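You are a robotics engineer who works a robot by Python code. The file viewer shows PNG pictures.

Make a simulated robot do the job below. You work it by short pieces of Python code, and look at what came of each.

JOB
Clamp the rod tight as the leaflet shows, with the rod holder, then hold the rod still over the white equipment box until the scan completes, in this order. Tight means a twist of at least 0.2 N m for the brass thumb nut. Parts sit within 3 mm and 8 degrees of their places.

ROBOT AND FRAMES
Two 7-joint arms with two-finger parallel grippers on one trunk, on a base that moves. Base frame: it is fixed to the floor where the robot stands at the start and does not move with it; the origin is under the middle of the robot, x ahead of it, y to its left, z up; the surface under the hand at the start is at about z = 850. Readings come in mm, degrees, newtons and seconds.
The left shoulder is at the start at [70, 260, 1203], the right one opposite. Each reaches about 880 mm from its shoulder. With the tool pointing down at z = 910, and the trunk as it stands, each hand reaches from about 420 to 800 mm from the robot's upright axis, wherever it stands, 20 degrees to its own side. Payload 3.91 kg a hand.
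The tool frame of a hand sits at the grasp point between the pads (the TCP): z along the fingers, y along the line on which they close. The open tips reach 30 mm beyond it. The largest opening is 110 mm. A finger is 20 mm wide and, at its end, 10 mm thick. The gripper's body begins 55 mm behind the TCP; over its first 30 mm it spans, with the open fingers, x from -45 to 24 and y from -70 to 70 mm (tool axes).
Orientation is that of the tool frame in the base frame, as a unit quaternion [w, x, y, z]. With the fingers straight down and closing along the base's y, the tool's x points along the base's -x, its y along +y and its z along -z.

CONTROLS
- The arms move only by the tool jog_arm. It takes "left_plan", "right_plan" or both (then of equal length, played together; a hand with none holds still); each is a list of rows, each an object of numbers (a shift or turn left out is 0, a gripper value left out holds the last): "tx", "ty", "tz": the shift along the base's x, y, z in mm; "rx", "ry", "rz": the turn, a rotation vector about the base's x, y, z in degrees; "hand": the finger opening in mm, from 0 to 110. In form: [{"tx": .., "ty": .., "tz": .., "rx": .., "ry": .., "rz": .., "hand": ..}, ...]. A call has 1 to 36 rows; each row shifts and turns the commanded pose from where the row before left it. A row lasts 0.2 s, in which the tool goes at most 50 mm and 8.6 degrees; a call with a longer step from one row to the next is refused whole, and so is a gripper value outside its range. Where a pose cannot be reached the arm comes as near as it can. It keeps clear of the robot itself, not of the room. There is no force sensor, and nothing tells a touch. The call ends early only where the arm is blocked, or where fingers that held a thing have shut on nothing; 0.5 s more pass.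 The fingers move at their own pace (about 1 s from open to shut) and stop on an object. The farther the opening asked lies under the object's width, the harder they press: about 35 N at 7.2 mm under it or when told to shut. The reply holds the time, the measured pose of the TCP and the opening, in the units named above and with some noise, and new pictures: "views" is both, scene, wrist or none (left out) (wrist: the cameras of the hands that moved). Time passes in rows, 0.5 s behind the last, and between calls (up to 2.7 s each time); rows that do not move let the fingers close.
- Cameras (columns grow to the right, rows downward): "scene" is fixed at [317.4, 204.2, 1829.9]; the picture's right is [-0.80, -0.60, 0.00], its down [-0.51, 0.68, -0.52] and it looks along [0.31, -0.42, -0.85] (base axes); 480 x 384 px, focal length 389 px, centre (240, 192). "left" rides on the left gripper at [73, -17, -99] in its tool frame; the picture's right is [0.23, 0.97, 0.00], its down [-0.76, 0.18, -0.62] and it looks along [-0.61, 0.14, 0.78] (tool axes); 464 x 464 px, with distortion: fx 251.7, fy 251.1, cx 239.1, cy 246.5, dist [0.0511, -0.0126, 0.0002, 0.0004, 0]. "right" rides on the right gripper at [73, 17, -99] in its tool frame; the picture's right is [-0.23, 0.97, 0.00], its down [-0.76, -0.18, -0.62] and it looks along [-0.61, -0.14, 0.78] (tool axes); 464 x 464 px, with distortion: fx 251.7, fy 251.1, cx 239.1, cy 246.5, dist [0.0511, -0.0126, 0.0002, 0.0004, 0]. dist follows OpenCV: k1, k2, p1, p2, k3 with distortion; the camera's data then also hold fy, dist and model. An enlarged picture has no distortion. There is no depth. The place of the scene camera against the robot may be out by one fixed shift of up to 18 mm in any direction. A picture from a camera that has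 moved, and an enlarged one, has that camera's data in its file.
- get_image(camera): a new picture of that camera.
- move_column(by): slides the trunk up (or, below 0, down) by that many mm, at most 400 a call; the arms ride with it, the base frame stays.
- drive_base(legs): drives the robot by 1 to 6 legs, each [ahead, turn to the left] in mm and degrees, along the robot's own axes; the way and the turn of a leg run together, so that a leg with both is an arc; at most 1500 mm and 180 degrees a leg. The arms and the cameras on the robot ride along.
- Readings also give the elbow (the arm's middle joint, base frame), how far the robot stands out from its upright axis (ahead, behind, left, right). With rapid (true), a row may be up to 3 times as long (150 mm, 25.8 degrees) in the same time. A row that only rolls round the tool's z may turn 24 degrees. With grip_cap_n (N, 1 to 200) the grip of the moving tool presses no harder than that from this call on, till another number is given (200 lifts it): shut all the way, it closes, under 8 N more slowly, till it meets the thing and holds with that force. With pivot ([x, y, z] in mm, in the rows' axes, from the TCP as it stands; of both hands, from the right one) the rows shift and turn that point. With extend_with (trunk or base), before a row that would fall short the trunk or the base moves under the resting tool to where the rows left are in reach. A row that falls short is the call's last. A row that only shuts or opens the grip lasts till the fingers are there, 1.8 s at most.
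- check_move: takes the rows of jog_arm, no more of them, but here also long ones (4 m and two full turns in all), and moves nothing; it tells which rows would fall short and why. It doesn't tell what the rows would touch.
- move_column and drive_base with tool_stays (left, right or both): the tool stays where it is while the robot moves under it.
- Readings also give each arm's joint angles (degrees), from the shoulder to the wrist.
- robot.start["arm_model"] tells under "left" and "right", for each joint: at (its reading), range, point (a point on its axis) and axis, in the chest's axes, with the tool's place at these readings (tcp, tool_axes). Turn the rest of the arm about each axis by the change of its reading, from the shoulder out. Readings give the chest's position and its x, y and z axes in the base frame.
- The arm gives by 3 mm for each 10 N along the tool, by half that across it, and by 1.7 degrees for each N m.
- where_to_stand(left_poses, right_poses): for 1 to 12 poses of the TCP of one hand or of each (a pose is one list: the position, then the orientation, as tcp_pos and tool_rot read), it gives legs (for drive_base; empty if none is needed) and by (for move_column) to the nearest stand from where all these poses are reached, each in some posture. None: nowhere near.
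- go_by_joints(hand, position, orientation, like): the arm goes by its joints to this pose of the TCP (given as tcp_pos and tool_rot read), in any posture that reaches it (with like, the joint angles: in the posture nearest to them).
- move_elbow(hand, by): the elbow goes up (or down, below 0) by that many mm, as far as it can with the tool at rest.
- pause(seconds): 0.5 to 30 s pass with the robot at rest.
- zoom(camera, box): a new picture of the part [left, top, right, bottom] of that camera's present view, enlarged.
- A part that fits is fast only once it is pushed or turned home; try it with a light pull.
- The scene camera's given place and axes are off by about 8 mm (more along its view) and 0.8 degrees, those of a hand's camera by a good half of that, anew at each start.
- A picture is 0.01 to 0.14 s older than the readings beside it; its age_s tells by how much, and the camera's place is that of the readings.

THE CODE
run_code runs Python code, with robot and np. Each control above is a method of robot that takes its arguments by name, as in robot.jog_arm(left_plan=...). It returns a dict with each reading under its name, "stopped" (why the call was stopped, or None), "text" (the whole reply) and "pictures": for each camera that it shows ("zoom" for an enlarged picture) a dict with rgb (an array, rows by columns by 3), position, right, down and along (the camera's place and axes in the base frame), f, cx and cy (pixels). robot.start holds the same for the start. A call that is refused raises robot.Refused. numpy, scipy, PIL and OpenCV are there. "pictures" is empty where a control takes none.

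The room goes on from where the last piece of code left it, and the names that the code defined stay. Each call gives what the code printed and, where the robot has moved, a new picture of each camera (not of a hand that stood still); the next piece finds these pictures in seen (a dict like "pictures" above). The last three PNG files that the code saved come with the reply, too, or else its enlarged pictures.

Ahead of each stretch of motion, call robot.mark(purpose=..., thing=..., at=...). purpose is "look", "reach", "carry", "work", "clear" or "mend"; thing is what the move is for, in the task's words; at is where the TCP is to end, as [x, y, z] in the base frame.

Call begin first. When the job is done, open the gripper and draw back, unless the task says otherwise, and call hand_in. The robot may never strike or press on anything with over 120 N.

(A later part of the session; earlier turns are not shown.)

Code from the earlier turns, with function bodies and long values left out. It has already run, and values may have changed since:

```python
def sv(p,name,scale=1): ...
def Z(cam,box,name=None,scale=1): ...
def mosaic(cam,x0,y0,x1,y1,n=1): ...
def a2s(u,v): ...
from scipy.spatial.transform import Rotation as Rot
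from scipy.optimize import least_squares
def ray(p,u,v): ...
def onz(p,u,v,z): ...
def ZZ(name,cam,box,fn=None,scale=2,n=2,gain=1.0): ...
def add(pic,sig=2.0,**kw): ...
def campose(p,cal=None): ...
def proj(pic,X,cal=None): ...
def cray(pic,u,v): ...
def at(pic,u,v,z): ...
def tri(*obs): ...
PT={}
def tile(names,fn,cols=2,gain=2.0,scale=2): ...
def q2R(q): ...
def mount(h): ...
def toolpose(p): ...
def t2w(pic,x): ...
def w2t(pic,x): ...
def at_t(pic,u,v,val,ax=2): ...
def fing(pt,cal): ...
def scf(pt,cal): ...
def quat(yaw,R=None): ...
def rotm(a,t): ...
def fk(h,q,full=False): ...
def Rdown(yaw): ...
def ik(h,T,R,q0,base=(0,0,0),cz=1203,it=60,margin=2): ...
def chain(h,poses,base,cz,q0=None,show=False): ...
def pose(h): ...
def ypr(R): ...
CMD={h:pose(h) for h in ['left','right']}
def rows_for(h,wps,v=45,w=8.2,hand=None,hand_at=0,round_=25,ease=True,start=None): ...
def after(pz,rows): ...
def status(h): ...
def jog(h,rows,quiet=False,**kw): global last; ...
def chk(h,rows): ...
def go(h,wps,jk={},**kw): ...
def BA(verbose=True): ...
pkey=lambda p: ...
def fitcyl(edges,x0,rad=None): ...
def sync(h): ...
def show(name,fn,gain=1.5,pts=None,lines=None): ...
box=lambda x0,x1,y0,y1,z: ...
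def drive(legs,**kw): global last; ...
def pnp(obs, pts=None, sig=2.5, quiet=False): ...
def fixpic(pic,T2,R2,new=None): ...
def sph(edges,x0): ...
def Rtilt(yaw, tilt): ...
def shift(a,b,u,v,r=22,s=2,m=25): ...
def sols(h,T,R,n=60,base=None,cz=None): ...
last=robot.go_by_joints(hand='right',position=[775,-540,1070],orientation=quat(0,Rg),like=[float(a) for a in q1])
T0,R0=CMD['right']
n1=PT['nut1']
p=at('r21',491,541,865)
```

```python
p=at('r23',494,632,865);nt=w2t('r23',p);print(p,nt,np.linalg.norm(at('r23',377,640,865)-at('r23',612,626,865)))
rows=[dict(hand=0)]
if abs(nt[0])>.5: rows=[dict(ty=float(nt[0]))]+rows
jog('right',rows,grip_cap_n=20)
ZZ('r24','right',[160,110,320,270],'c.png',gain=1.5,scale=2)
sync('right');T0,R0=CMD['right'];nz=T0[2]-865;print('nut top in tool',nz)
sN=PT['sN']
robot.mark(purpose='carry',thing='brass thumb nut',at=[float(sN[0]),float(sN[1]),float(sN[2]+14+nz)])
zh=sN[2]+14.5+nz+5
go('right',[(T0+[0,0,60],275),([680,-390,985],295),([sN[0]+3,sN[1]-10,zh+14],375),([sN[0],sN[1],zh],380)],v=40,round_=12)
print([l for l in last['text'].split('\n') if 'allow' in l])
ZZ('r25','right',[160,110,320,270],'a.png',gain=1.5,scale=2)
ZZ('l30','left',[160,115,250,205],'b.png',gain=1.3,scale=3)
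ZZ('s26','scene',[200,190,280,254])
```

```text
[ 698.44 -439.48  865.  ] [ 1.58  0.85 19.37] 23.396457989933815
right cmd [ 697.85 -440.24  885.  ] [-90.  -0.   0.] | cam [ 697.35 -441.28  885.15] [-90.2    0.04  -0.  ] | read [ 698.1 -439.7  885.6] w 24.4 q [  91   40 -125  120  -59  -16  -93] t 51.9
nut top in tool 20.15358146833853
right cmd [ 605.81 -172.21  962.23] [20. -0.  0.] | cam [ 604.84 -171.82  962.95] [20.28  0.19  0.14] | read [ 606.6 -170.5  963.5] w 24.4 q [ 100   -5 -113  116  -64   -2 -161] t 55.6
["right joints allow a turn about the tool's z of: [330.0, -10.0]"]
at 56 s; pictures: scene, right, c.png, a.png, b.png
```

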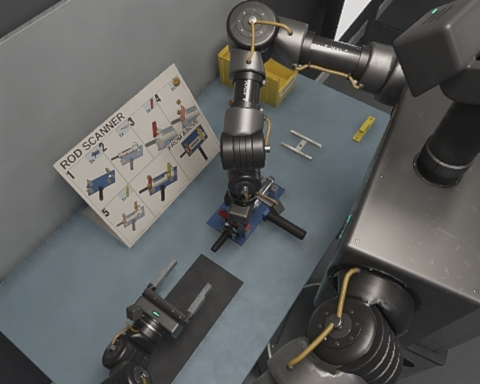

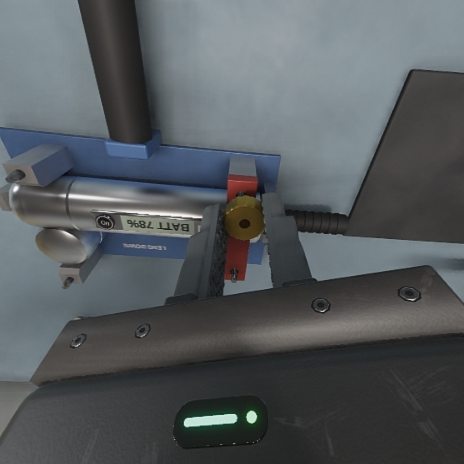

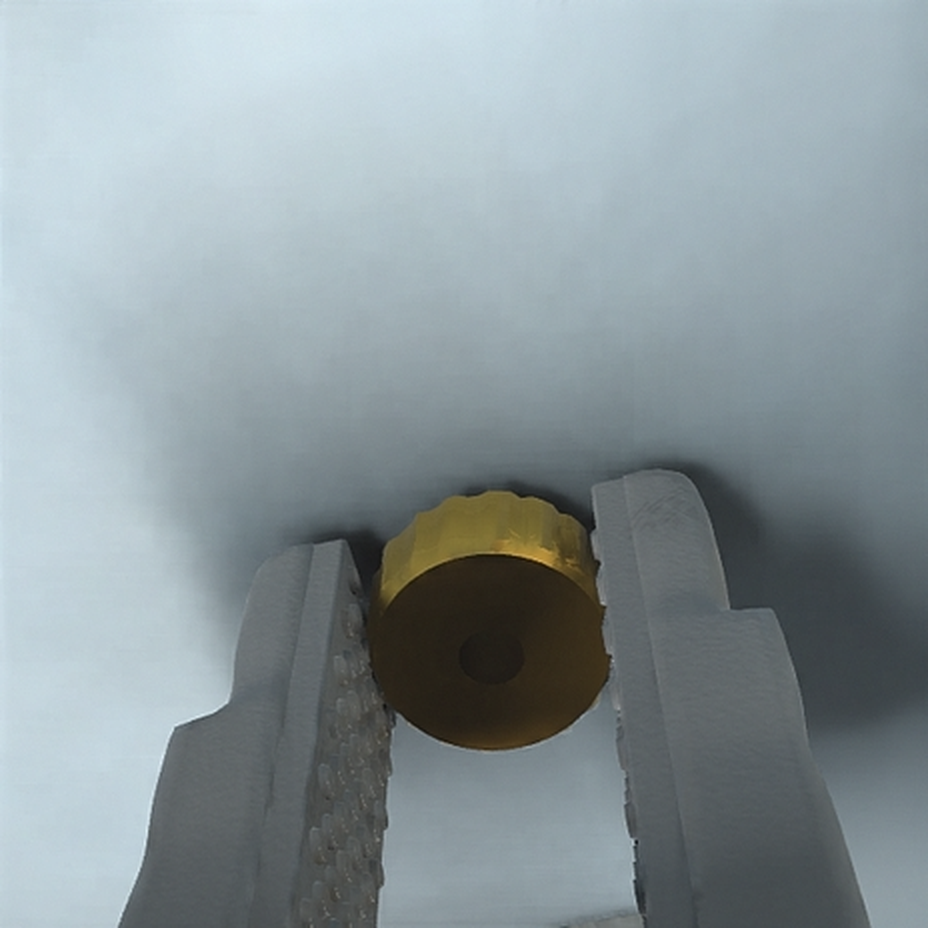

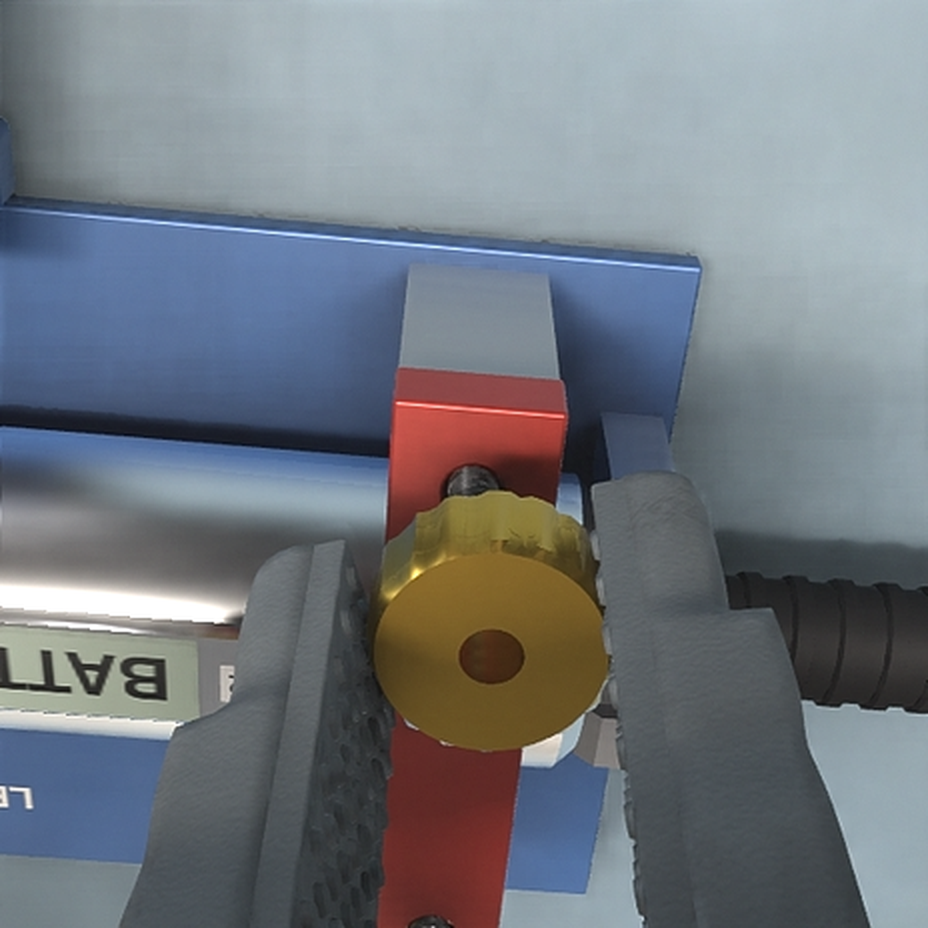

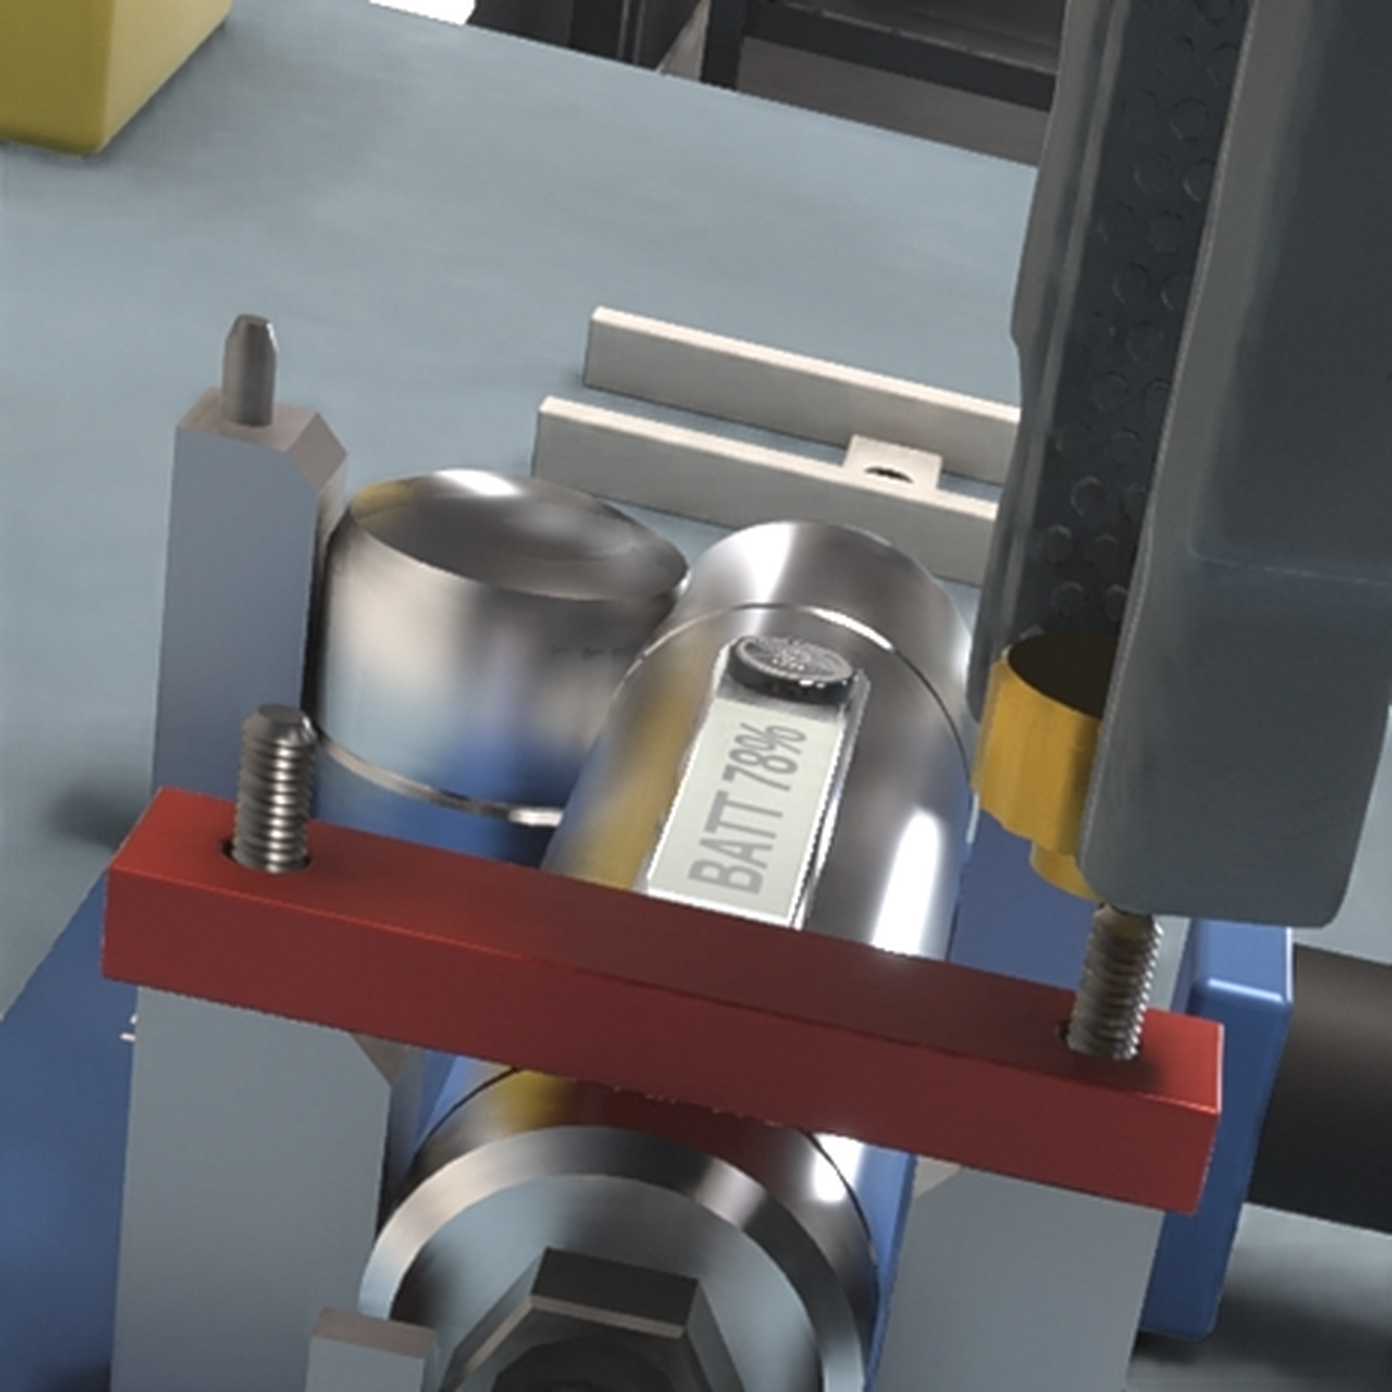

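```python
HK=['plNT','plFT','plNH','plFH','sN','sF','qN','qF','sNb','pN_bNT','pN_bNH','pN_NT','pN_NH','pF_FT','qN_NH','qN_NT','Lc','bFH','bNH','bNT','bFT','hole']
def holder_now(a='s_a',b='s_b',take=True):
    if take: ZZ(a,'scene',[200,190,280,254],n=1);ZZ(b,'scene',[220,145,300,209],n=1)
    A=[];B=[]
    for p0,p1,u,v in [('s1',a,75,397),('s1',a,498,670),('s2',b,779,529),('s2',b,200,585),('s2',b,299,300),('s1',a,790,290)]:
        s,c=shift(p0,p1,u,v)
        z=905 if u==299 else 888 if u==790 else 857
        if c>.9: A.append(at(p0,u,v,z)[:2]);B.append(at(p0,u+s[0],v+s[1],z)[:2])
    A=np.array(A);B=np.array(B);ca,cb=A.mean(0),B.mean(0);H=(A-ca).T@(B-cb);th=np.arctan2(H[0,1]-H[1,0],H[0,0]+H[1,1])
    Rz=Rot.from_euler('z',th).as_matrix()
    HP={k:Rz@(PT[k]-np.r_[ca,0])+np.r_[cb,0] for k in HK}
    print('holder n',len(A),'turn %.2f'%np.degrees(th),'sN',HP['sN']-PT['sN'],'sF',HP['sF']-PT['sF'])
    return HP
HP=holder_now('s20','s21',False)
ZZ('r26','right',[0,100,300,400],'a.png',gain=1.3,scale=3)
ZZ('l31','left',[195,135,272,212],'b.png',gain=1.5,scale=2)
show('s26','c.png',1.6)
```

```text
holder n 6 turn -0.30 sN [-0.21 -0.01  0.  ] sF [-0.2  -0.39  0.  ]
at 56 s; pictures: a.png, b.png, c.png
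```

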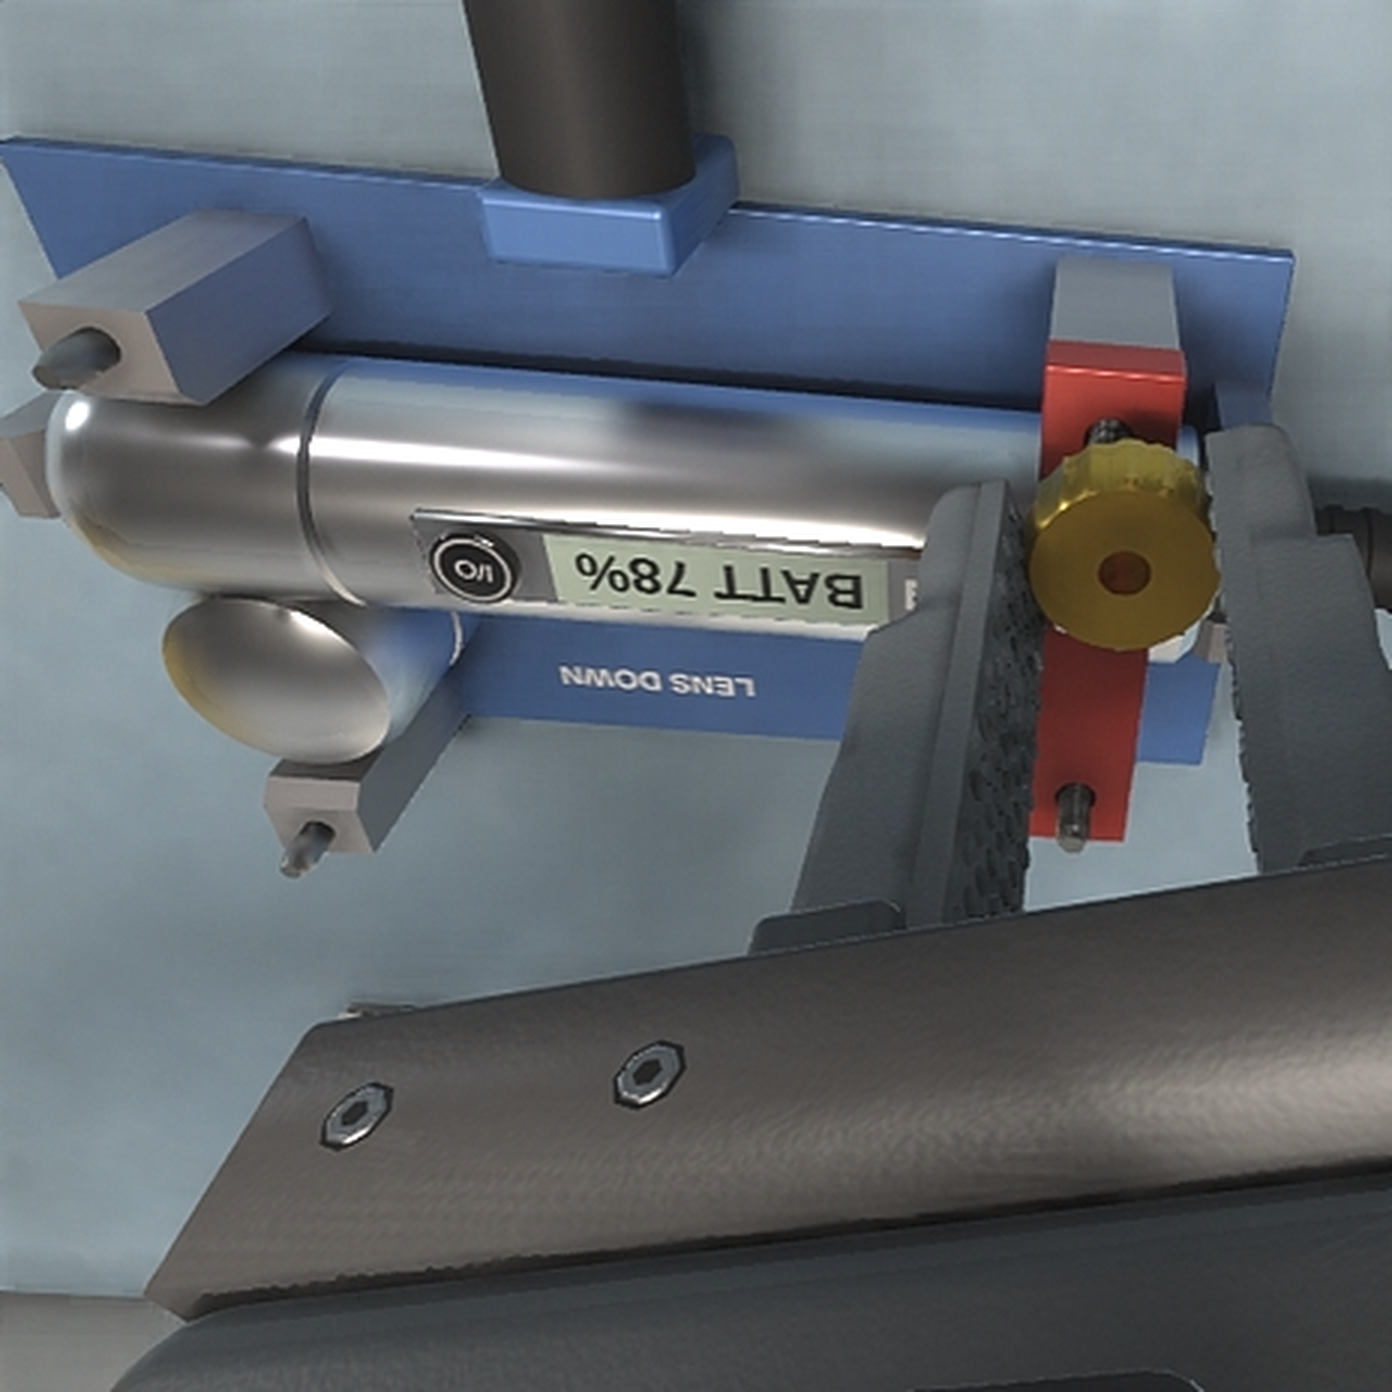

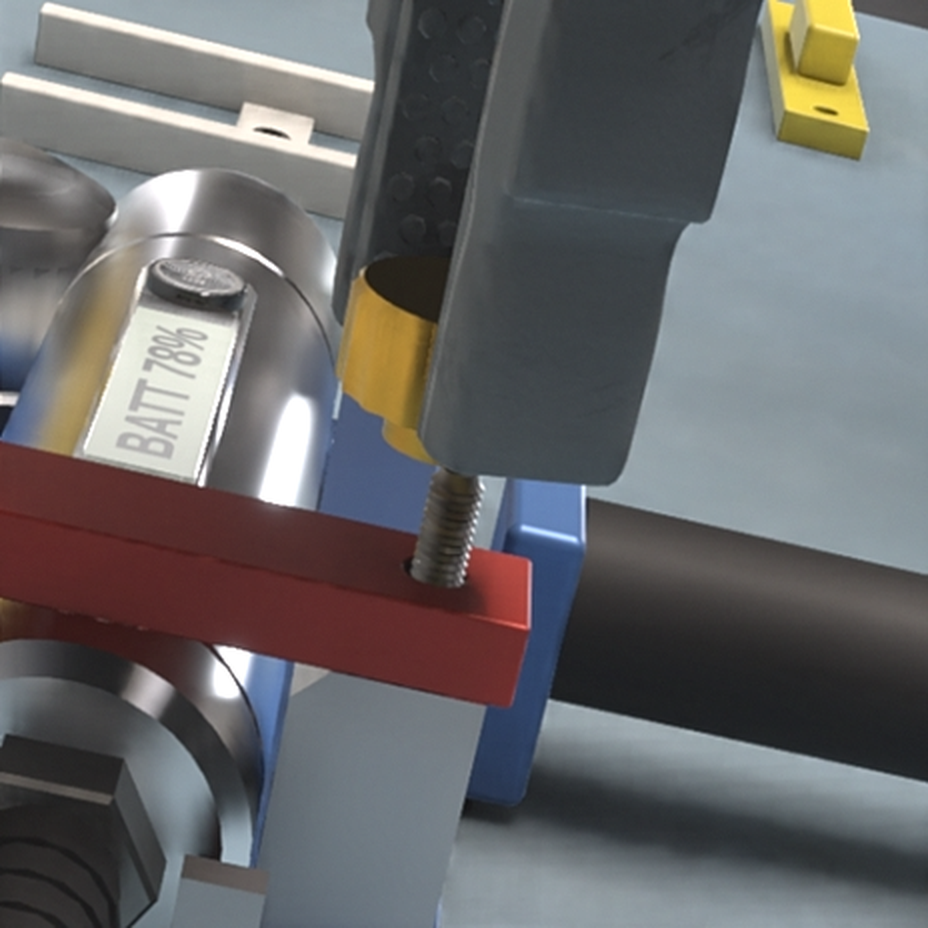

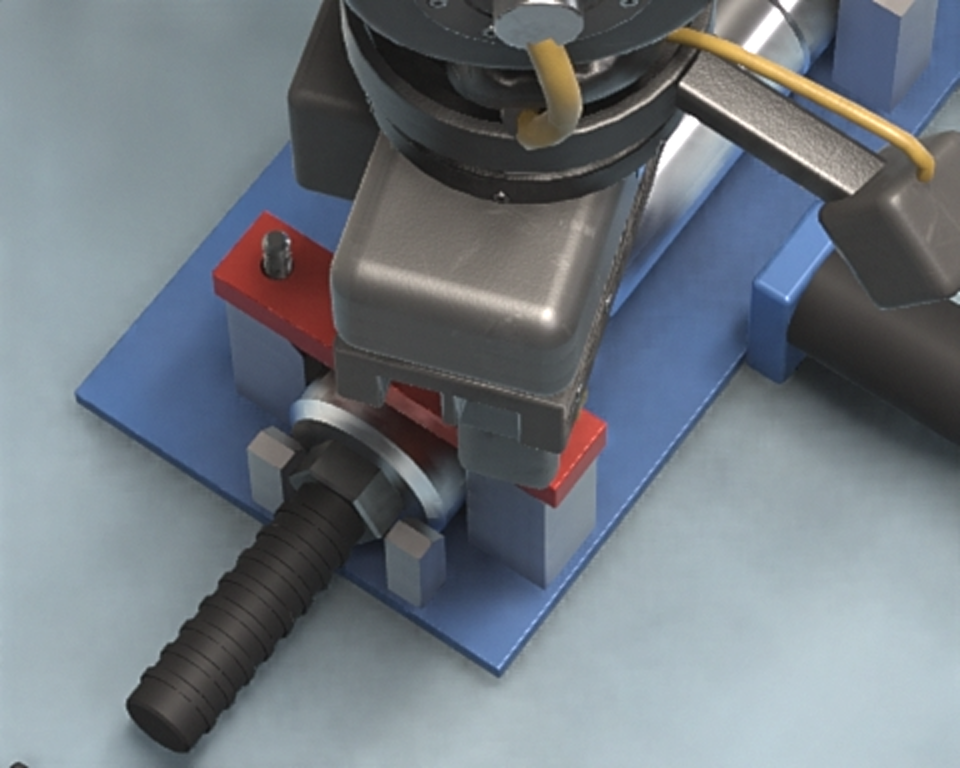

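```python
T,R=pnp([('r25','plNT',700,269),('r25','plFT',586,893),('r25','pN_bNH',409,264),('r25','pN_bNT',549,274),('r26','sF',1073,842),('r26','qF',289,870),('r26','qN',44,377),('r26','qN_NT',145,312),('r26','qN_NH',19,302),('r25','Lc',31,788)],HP)
fixpic('r25',T,R)
Tl,Rl=pnp([('l30','sF',279,713),('l30','sN',1129,910),('l30','qF',251,319),('l30','qN',1125,531)],HP);fixpic('l30',Tl,Rl)
def fitcirc(E,x0,rad=None):
    def f(x): return np.r_[[np.linalg.norm(at(*e,x[2])[:2]-x[:2])-(rad or x[3]) for e in E],(x[3]-x0[3])*.01]
    s=least_squares(f,x0);return s.x,s.fun
E=[('r25f',*q) for q in [(375,655),(491,555),(492,749),(608,660)]]+[('l30f',*q) for q in [(1007,655),(1040,693),(1100,716),(1060,633),(1120,635)]]
x,res=fitcirc(E,[606,-172,942,12]);print(x,res,'offset',x[:3]-HP['sN'],'tool',(x[:3]-T)@R,'hole',at('r25f',491,656,x[2])-HP['sN'])
print('stud base',at('r25f',473,484,909.3)-HP['sN'])
o,d=cray('l30f',1030,860);print('boss bottom',o+d*(x[1]-o[1])/d[1]);o,d=cray('l30f',972,785);print('knurl bottom',o+d*(x[1]-o[1])/d[1])
```

```text
pnp d [ 0.9   0.85  0.34 -0.05  0.1  -0.22] -> [ 605.74 -170.97  963.29] [20.05  0.14  0.24] res [ 1.32  0.39 -1.59 -1.46  1.52 -0.67 -1.27  1.23 -0.32  0.44  0.48  1.21  2.4   0.75 -1.31  0.83 -2.03 -0.91  0.59 -2.2 ]
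pnp d [-0.74  2.17 -2.63 -0.08  0.04 -0.1 ] -> [611.03  51.98 971.14] [  92.04  -92.2  -136.91] res [-0.81  0.9   0.51  0.3   1.03 -0.15 -0.61 -1.25]
[ 608.01 -170.35  941.96   11.69] [ 0.25  0.01  0.16  0.2   0.13  0.33 -0.59 -0.46 -0.03 -0.  ] offset [ 2.42  1.87 19.39] tool [-2.41 -0.28 21.32] hole [ 2.41  1.77 19.39]
stud base [ -0.21  -0.3  -13.27]
boss bottom [ 614.67 -170.35  925.49]
knurl bottom [ 620.58 -170.35  930.54]
at 56 s; pictures: none, as the robot has not moved
```

```python
jog('right',[dict(tx=-2.45,ty=-1.8,tz=-.8),dict(tz=-1.7)])
ZZ('r27','right',[160,110,320,270],'a.png',gain=1.5,scale=2)
ZZ('l32','left',[160,115,250,205],'b.png',gain=1.3,scale=3)
print(shift('l30','l32',1030,760,s=3),shift('l30','l32',275,780,s=3),shift('l30','l32',1170,1130,s=3))
print(shift('r25','r27',480,400),shift('r25','r27',690,269))
```

```text
right cmd [ 603.36 -174.01  959.73] [20. -0.  0.] | cam [ 601.87 -173.8   959.75] [20.37  0.13 -0.17] | read [ 601.9 -172.9  960.5] w 24.4 q [ 100   -5 -114  117  -64   -2 -160] t 56.3
(array([27.  , 17.25]), 0.95) (array([-1.5,  1.5]), 0.95) (array([0. , 1.5]), 0.85)
(array([-15.5,  22. ]), 0.92) (array([18.5, 18. ]), 0.98)
at 56 s; pictures: scene, a.png, b.png
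```

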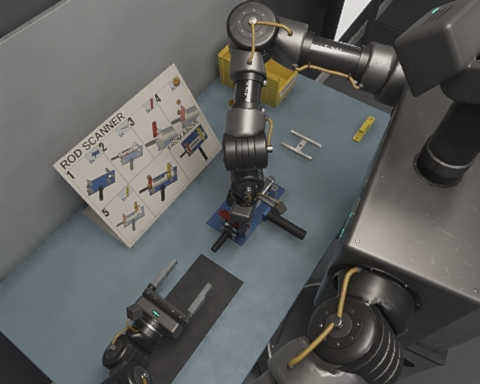

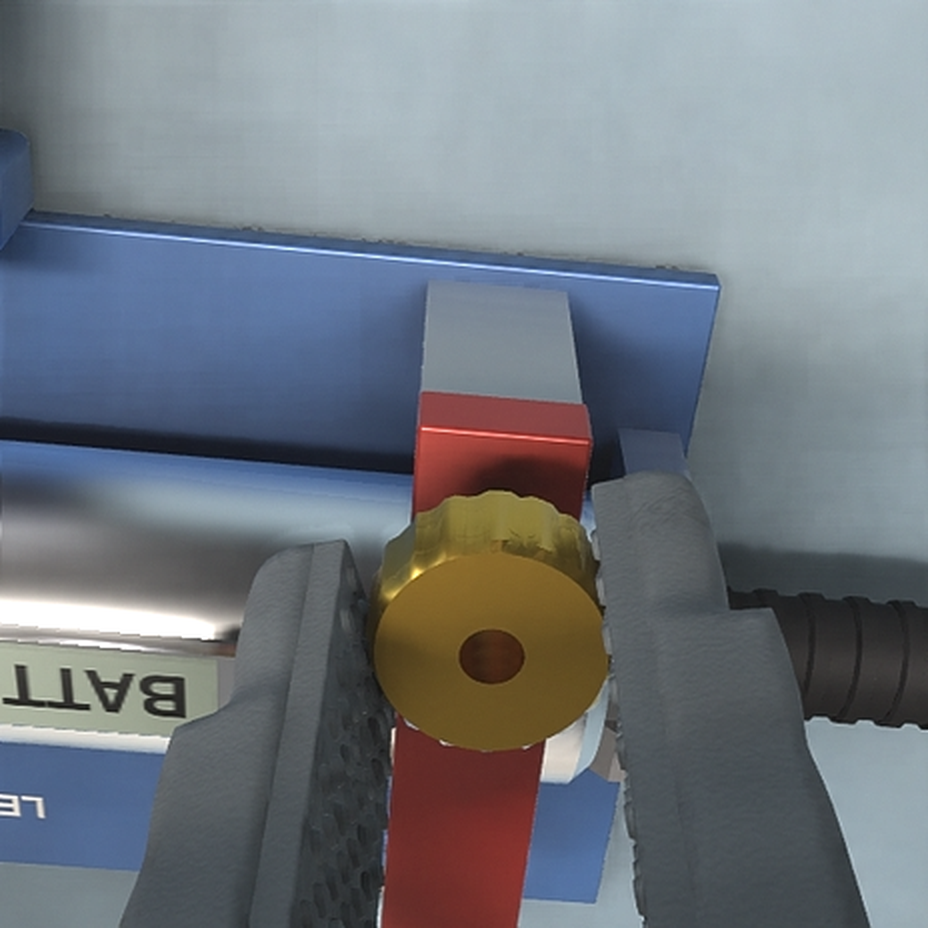

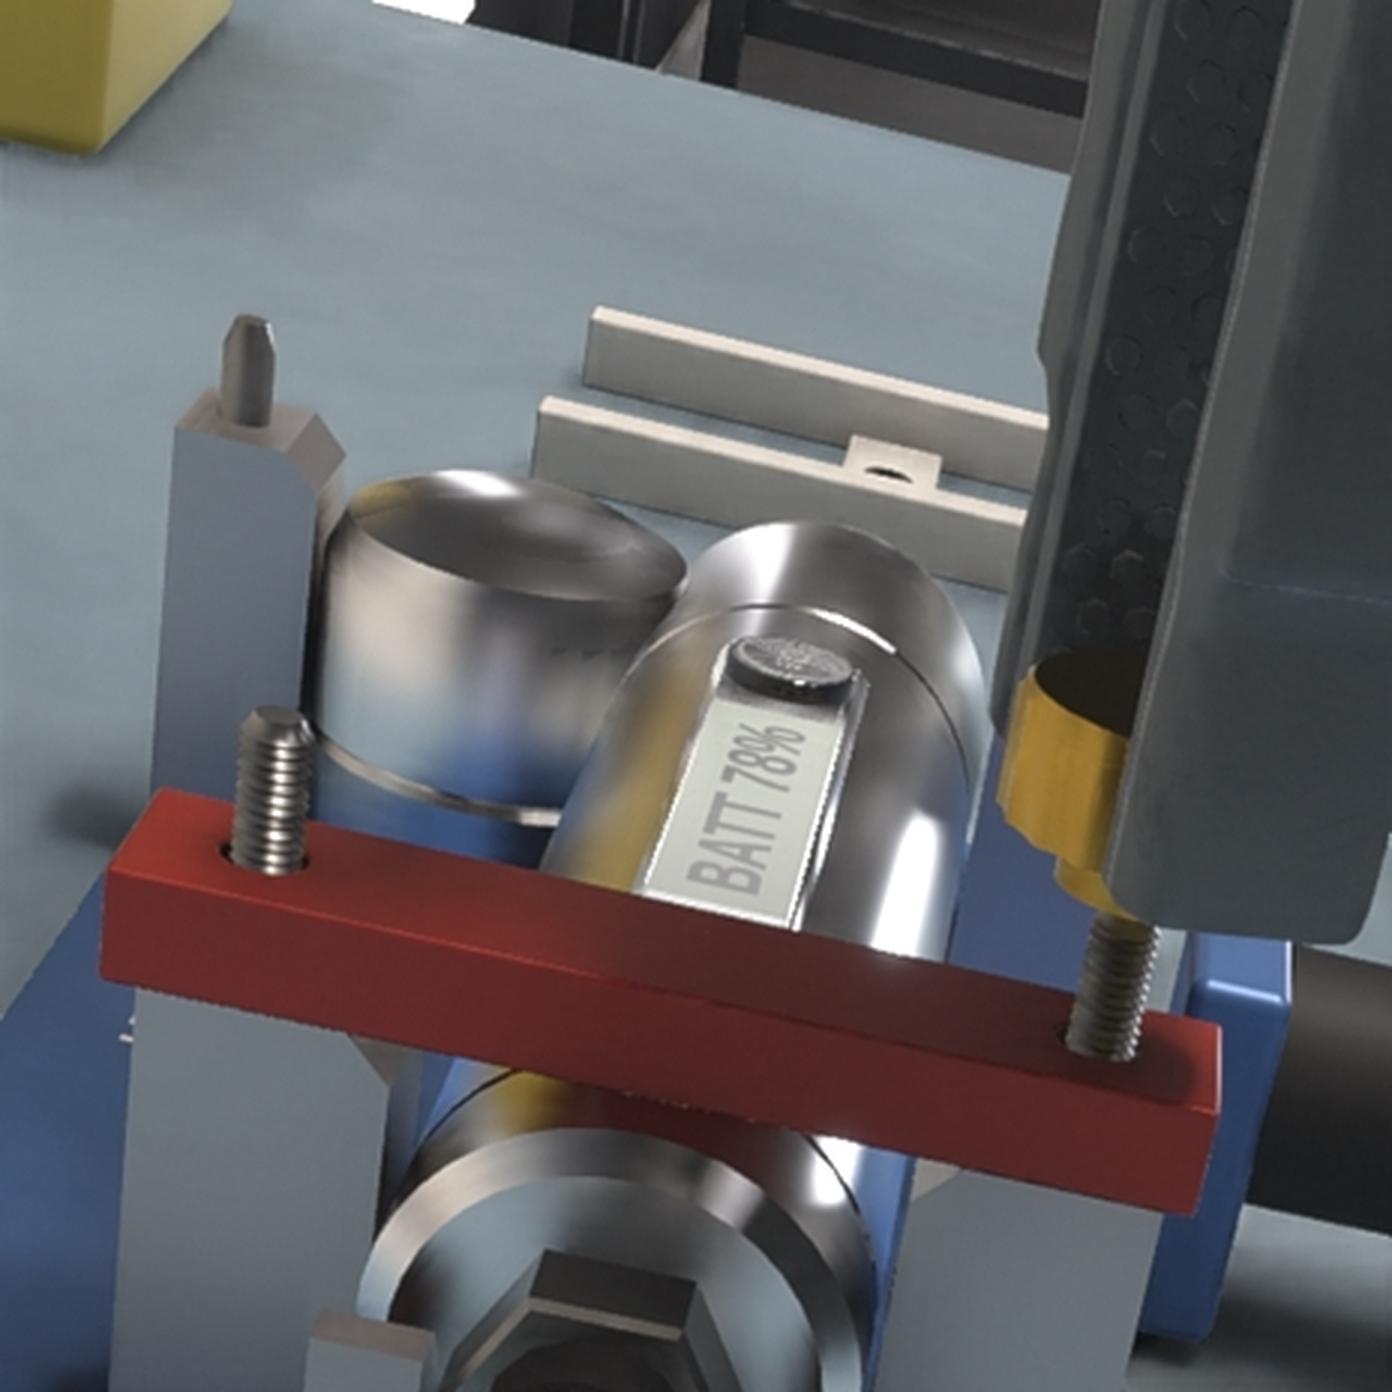

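```python
T,R=pnp([('r27','plNT',718.5,287),('r27','plFT',597,903),('r27','pN_bNH',427,280),('r27','pN_bNT',568,291),('r27','Lc',42,795)],HP)
fixpic('r27',T,R)
Tl,Rl=pnp([('l32','sF',277.5,714.5),('l32','sN',1128.5,911.5),('l32','qF',250,320),('l32','qN',1124,532)],HP,quiet=True);fixpic('l32',Tl,Rl)
E=[('r27f',*q) for q in [(375,655),(491,555),(492,749),(608,660)]]+[('l32f',q[0]+27,q[1]+17.25) for q in [(1007,655),(1040,693),(1100,716),(1060,633),(1120,635)]]
x,res=fitcirc(E,[606,-172,940,12]);e=x[:3]-HP['sN'];print('offset',e,'tool',(x[:3]-T)@R)
if np.abs(e[:2]).max()<1:
    jog('right',[dict(tx=float(-.7*e[0]),ty=float(-.7*e[1]),tz=-.7),dict(tz=-1.5),dict(tz=-1.5),dict(tz=-1)])
    ZZ('r28','right',[160,110,320,270],'a.png',gain=1.5,scale=2)
    ZZ('l33','left',[160,115,250,205],'b.png',gain=1.3,scale=3)
    print(shift('l32','l33',1057,777,s=3),shift('l32','l33',275,780,s=3))
```

```text
pnp d [ 1.88  0.19  1.24 -0.01 -0.02 -0.1 ] -> [ 603.76 -173.61  960.99] [20.27  0.12 -0.19] res [ 1.63 -0.49 -1.72 -0.3   1.17 -0.7  -2.15  0.71  0.78  1.19]
offset [ 0.08 -0.83 17.84] tool [-1.92 -0.16 20.58]
right cmd [ 603.3  -173.42  955.03] [20. -0.  0.] | cam [ 602.33 -172.94  955.43] [20.29  0.11 -0.08] | read [ 602.5 -172.3  955.5] w 24.4 q [  99   -6 -114  117  -64   -3 -160] t 57.4
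(array([-3.  , 50.25]), 0.98) (array([ 1.5, -1.5]), 0.97)
at 57 s; pictures: scene, right, a.png, b.png
```

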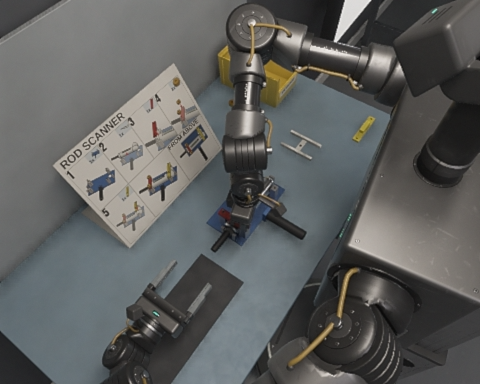

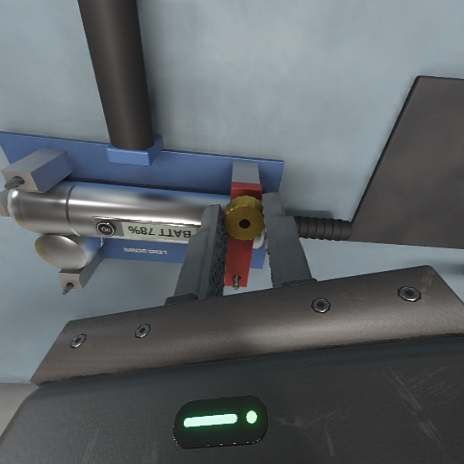

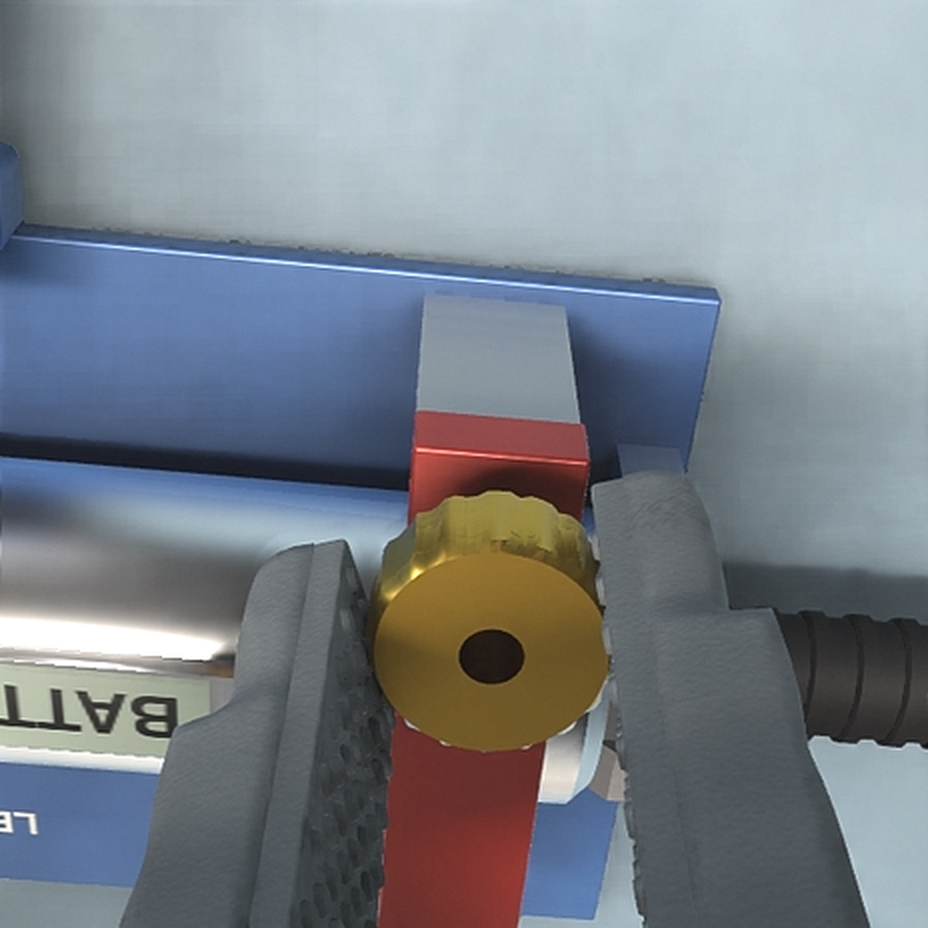

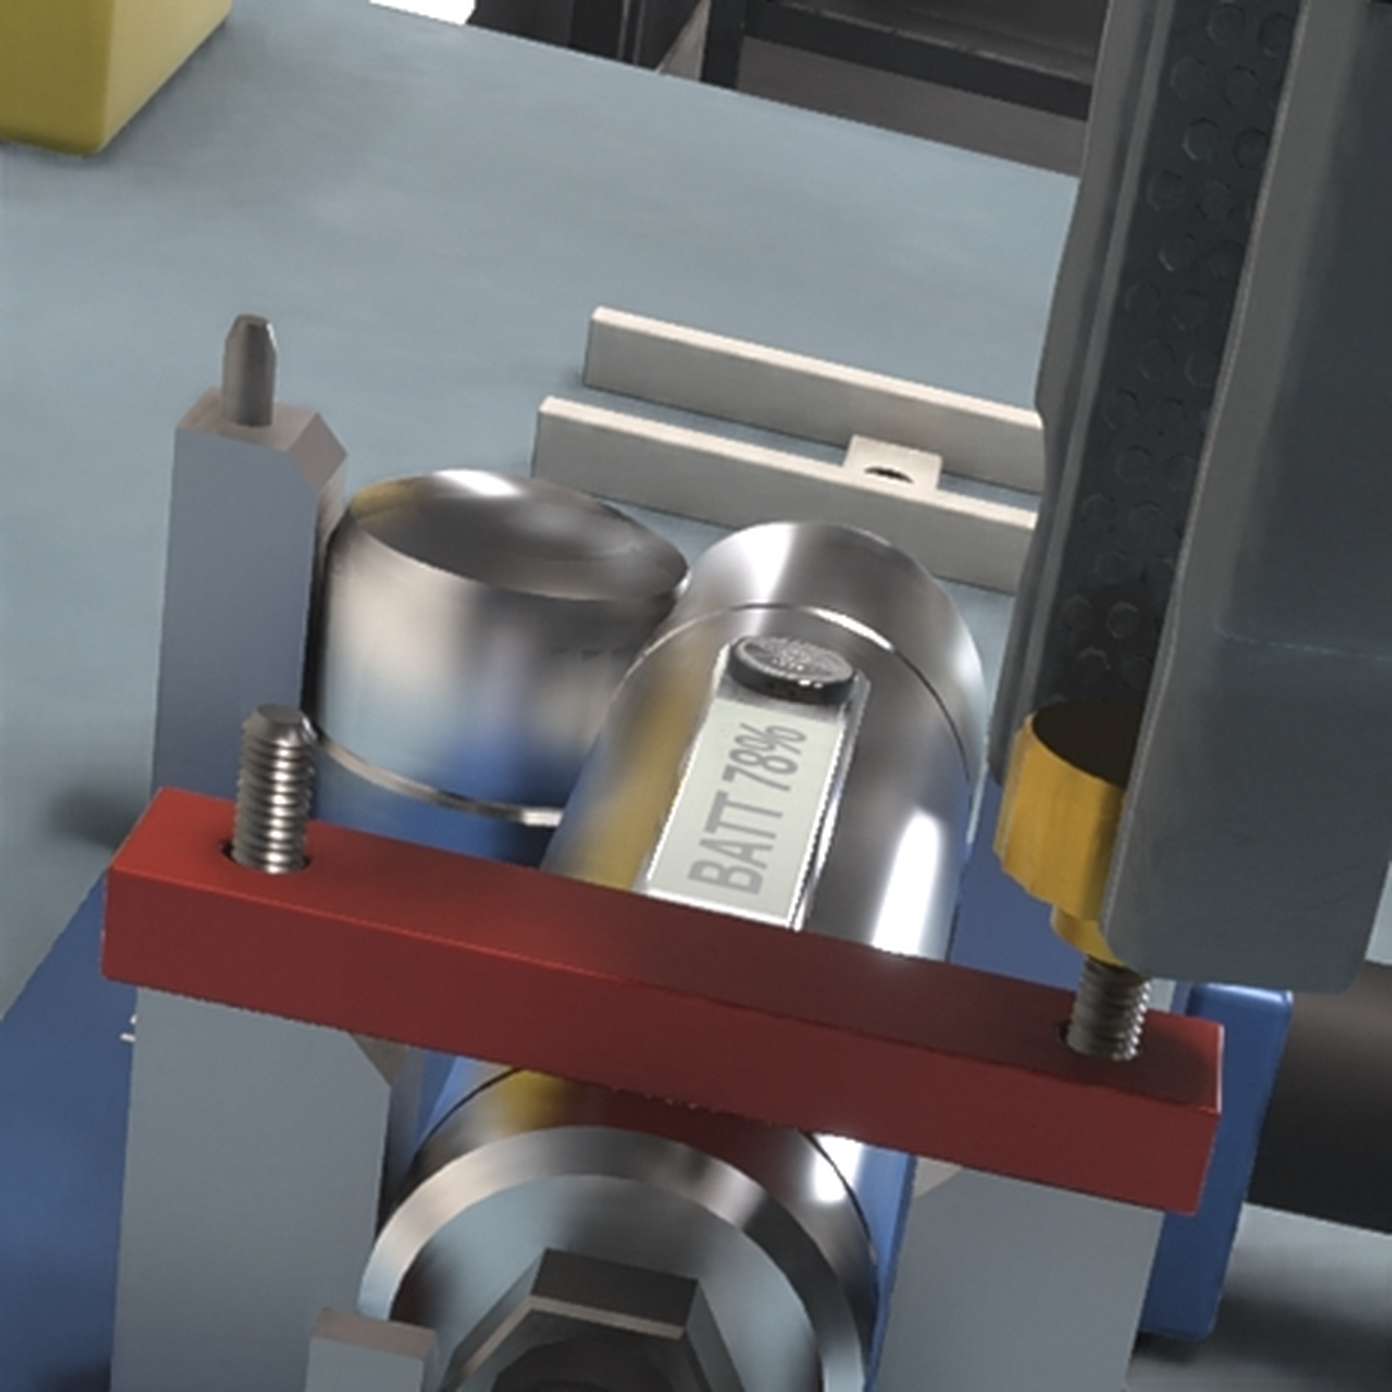

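```python
prev='l33';v=827;u=1054
for i in range(3):
    jog('right',[dict(tz=-1.3),dict(tz=-1.2)])
    n='l34_%d'%i;ZZ(n,'left',[160,115,250,205],'b.png',gain=1.3,scale=3)
    a,b=shift(prev,n,u,v,s=3)[0],shift(prev,n,275,780,s=3)[0];u+=a[0];v+=a[1];prev=n
    dz=(a-b)[1]/10.8;print(a,b,dz)
    if dz<1.7:break
ZZ('r29','right',[160,110,320,270],'a.png',gain=1.5,scale=2)
```

```text
right cmd [ 603.3  -173.42  952.53] [20. -0.  0.] | cam [ 601.93 -173.46  952.65] [20.45  0.16 -0.1 ] | read [ 603.  -172.6  952.2] w 24.3 q [  99   -6 -114  116  -64   -3 -160] t 58.2
[-11.25  43.5 ] [0. 0.] 4.027777777777778
right cmd [ 603.3  -173.42  950.03] [20. -0.  0.] | cam [ 602.32 -174.06  951.76] [20.42  0.12 -0.03] | read [ 603.2 -173.4  951. ] w 24.2 q [  99   -6 -114  116  -64   -3 -161] t 58.8
[-8.25 23.25] [-0.75 -0.75] 2.222222222222222
right cmd [ 603.3  -173.42  947.53] [20. -0.  0.] | cam [ 602.14 -173.41  950.38] [20.17  0.16 -0.2 ] | read [ 603.2 -173.4  950.6] w 24.1 q [  98   -6 -114  116  -64   -3 -161] t 59.5
[-4.5   2.25] [-5.25  2.25] 0.0
at 60 s; pictures: scene, right, b.png, a.png
```

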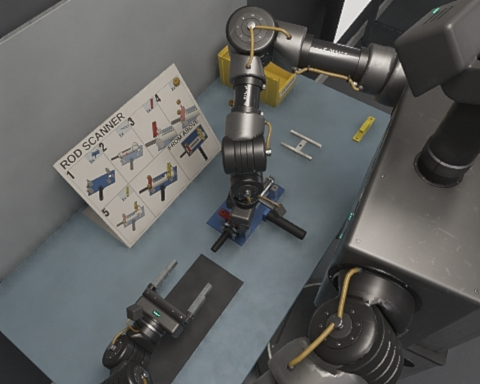

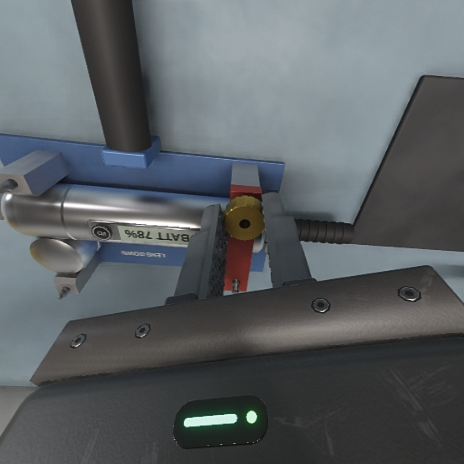

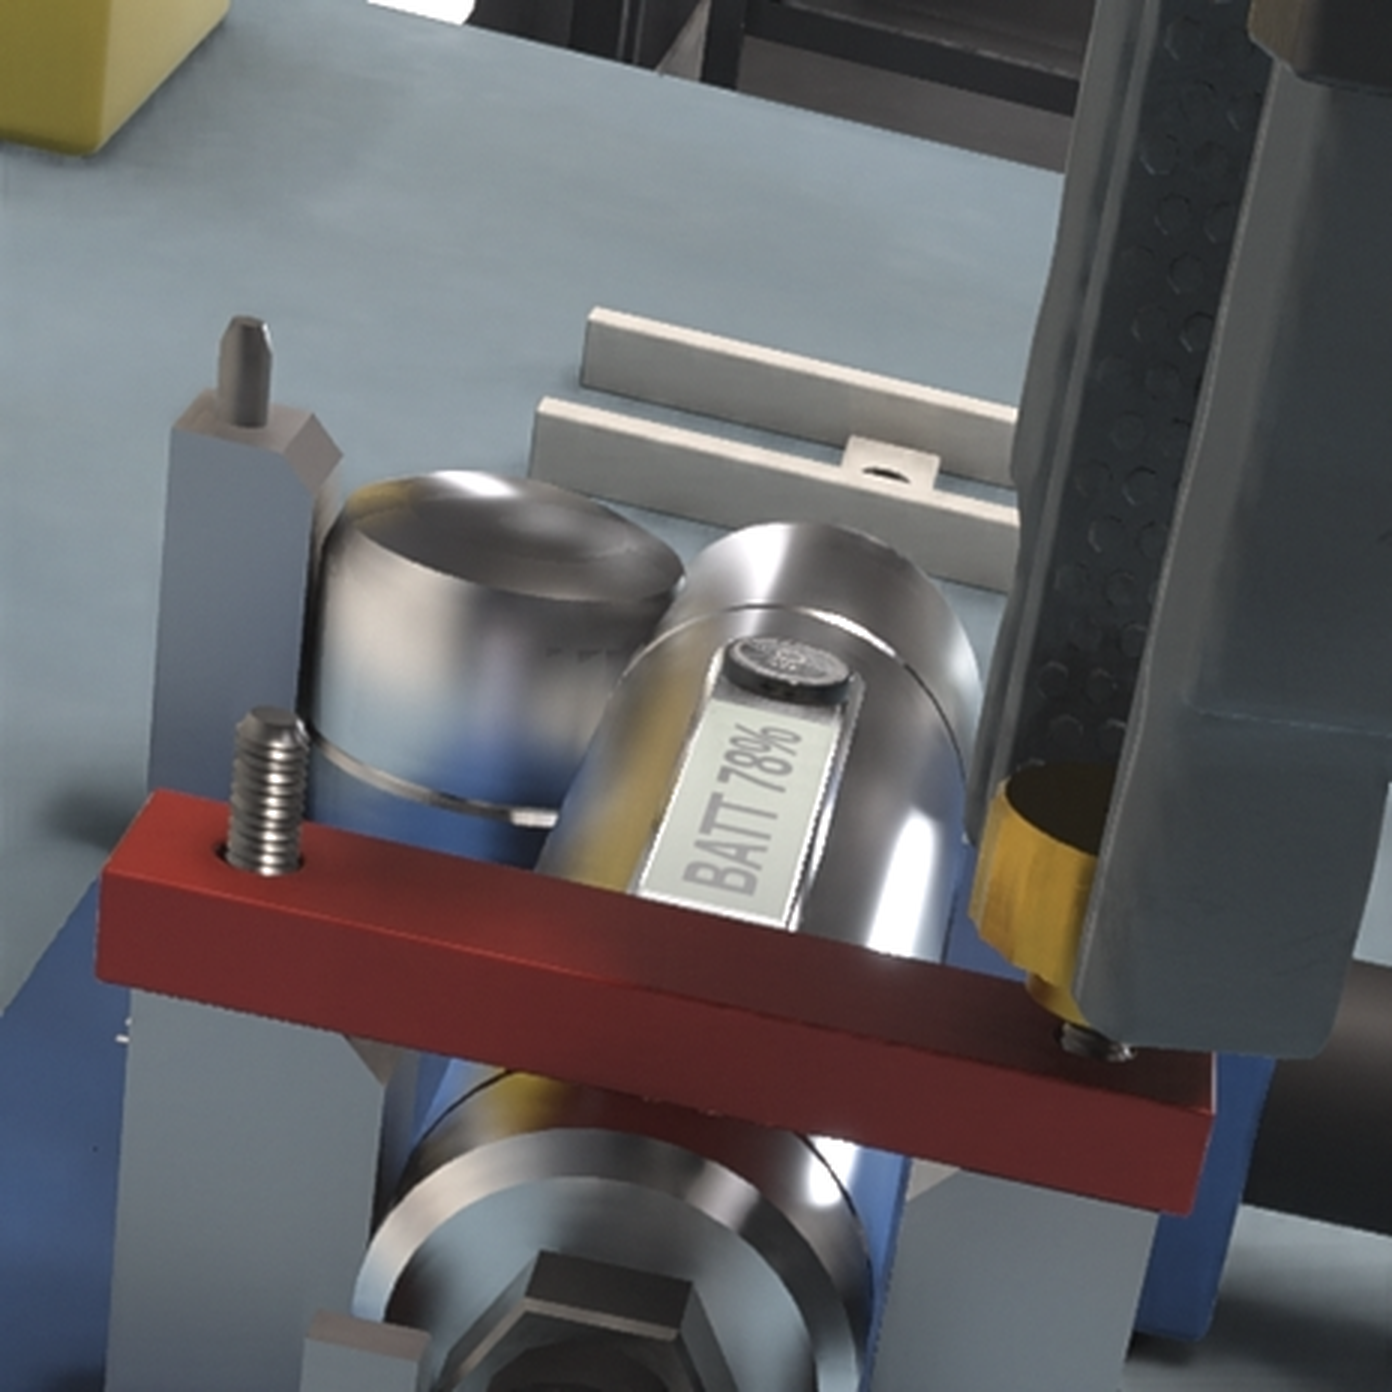

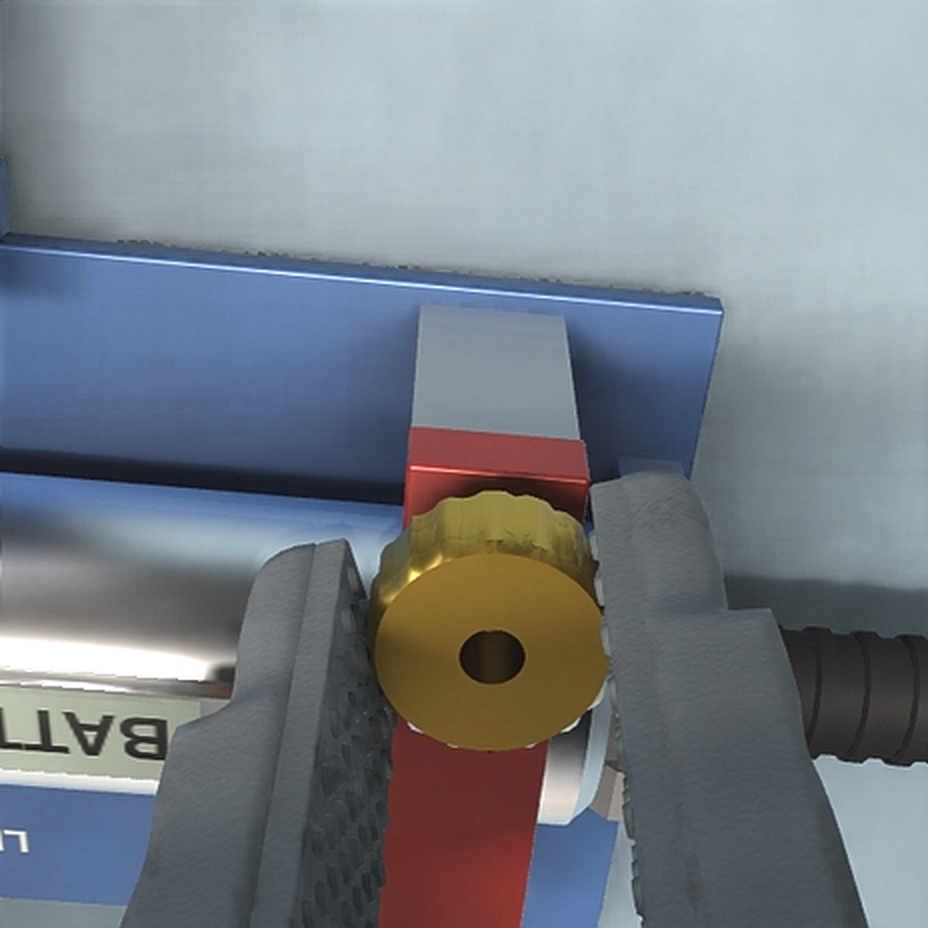

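```python
robot.mark(purpose='work',thing='brass thumb nut',at=[605.6,-172.2,946])
piv=CMD['right'][1]@[-2.0,-.15,0];print(piv)
rows=[dict(rz=-8.)]+[dict(rz=-16.)]*19+[dict(rz=-12.)]
try:
    jog('right',rows,pivot=[float(a) for a in piv],quiet=True)
except robot.Refused as ex:
    print('refused',ex); rows=[dict(rz=-8.55)]*36; jog('right',rows,pivot=[float(a) for a in piv],quiet=True)
T,R=CMD['right'];CMD['right']=(T+piv-R@[-2.0,-.15,0],R);status('right')
ZZ('r30','right',[160,110,320,270],'a.png',gain=1.5,scale=2)
ZZ('l35','left',[160,115,250,205],'b.png',gain=1.3,scale=3)
HP=holder_now();show('s_a','c.png')
```

```text
[ 1.93  0.54 -0.  ]
right cmd [ 603.99 -174.46  947.53] [56. -0.  0.] | cam [ 603.84 -173.93  949.96] [56.04  0.04 -0.13] | read [ 604.3 -172.8  949.8] w 23.4 q [  95   -4 -111  116  -69   -4  163] t 64.2
holder n 2 turn -0.23 sN [-0.29 -0.17  0.  ] sF [-0.28 -0.46  0.  ]
at 64 s; pictures: scene, right, a.png, b.png, c.png
```

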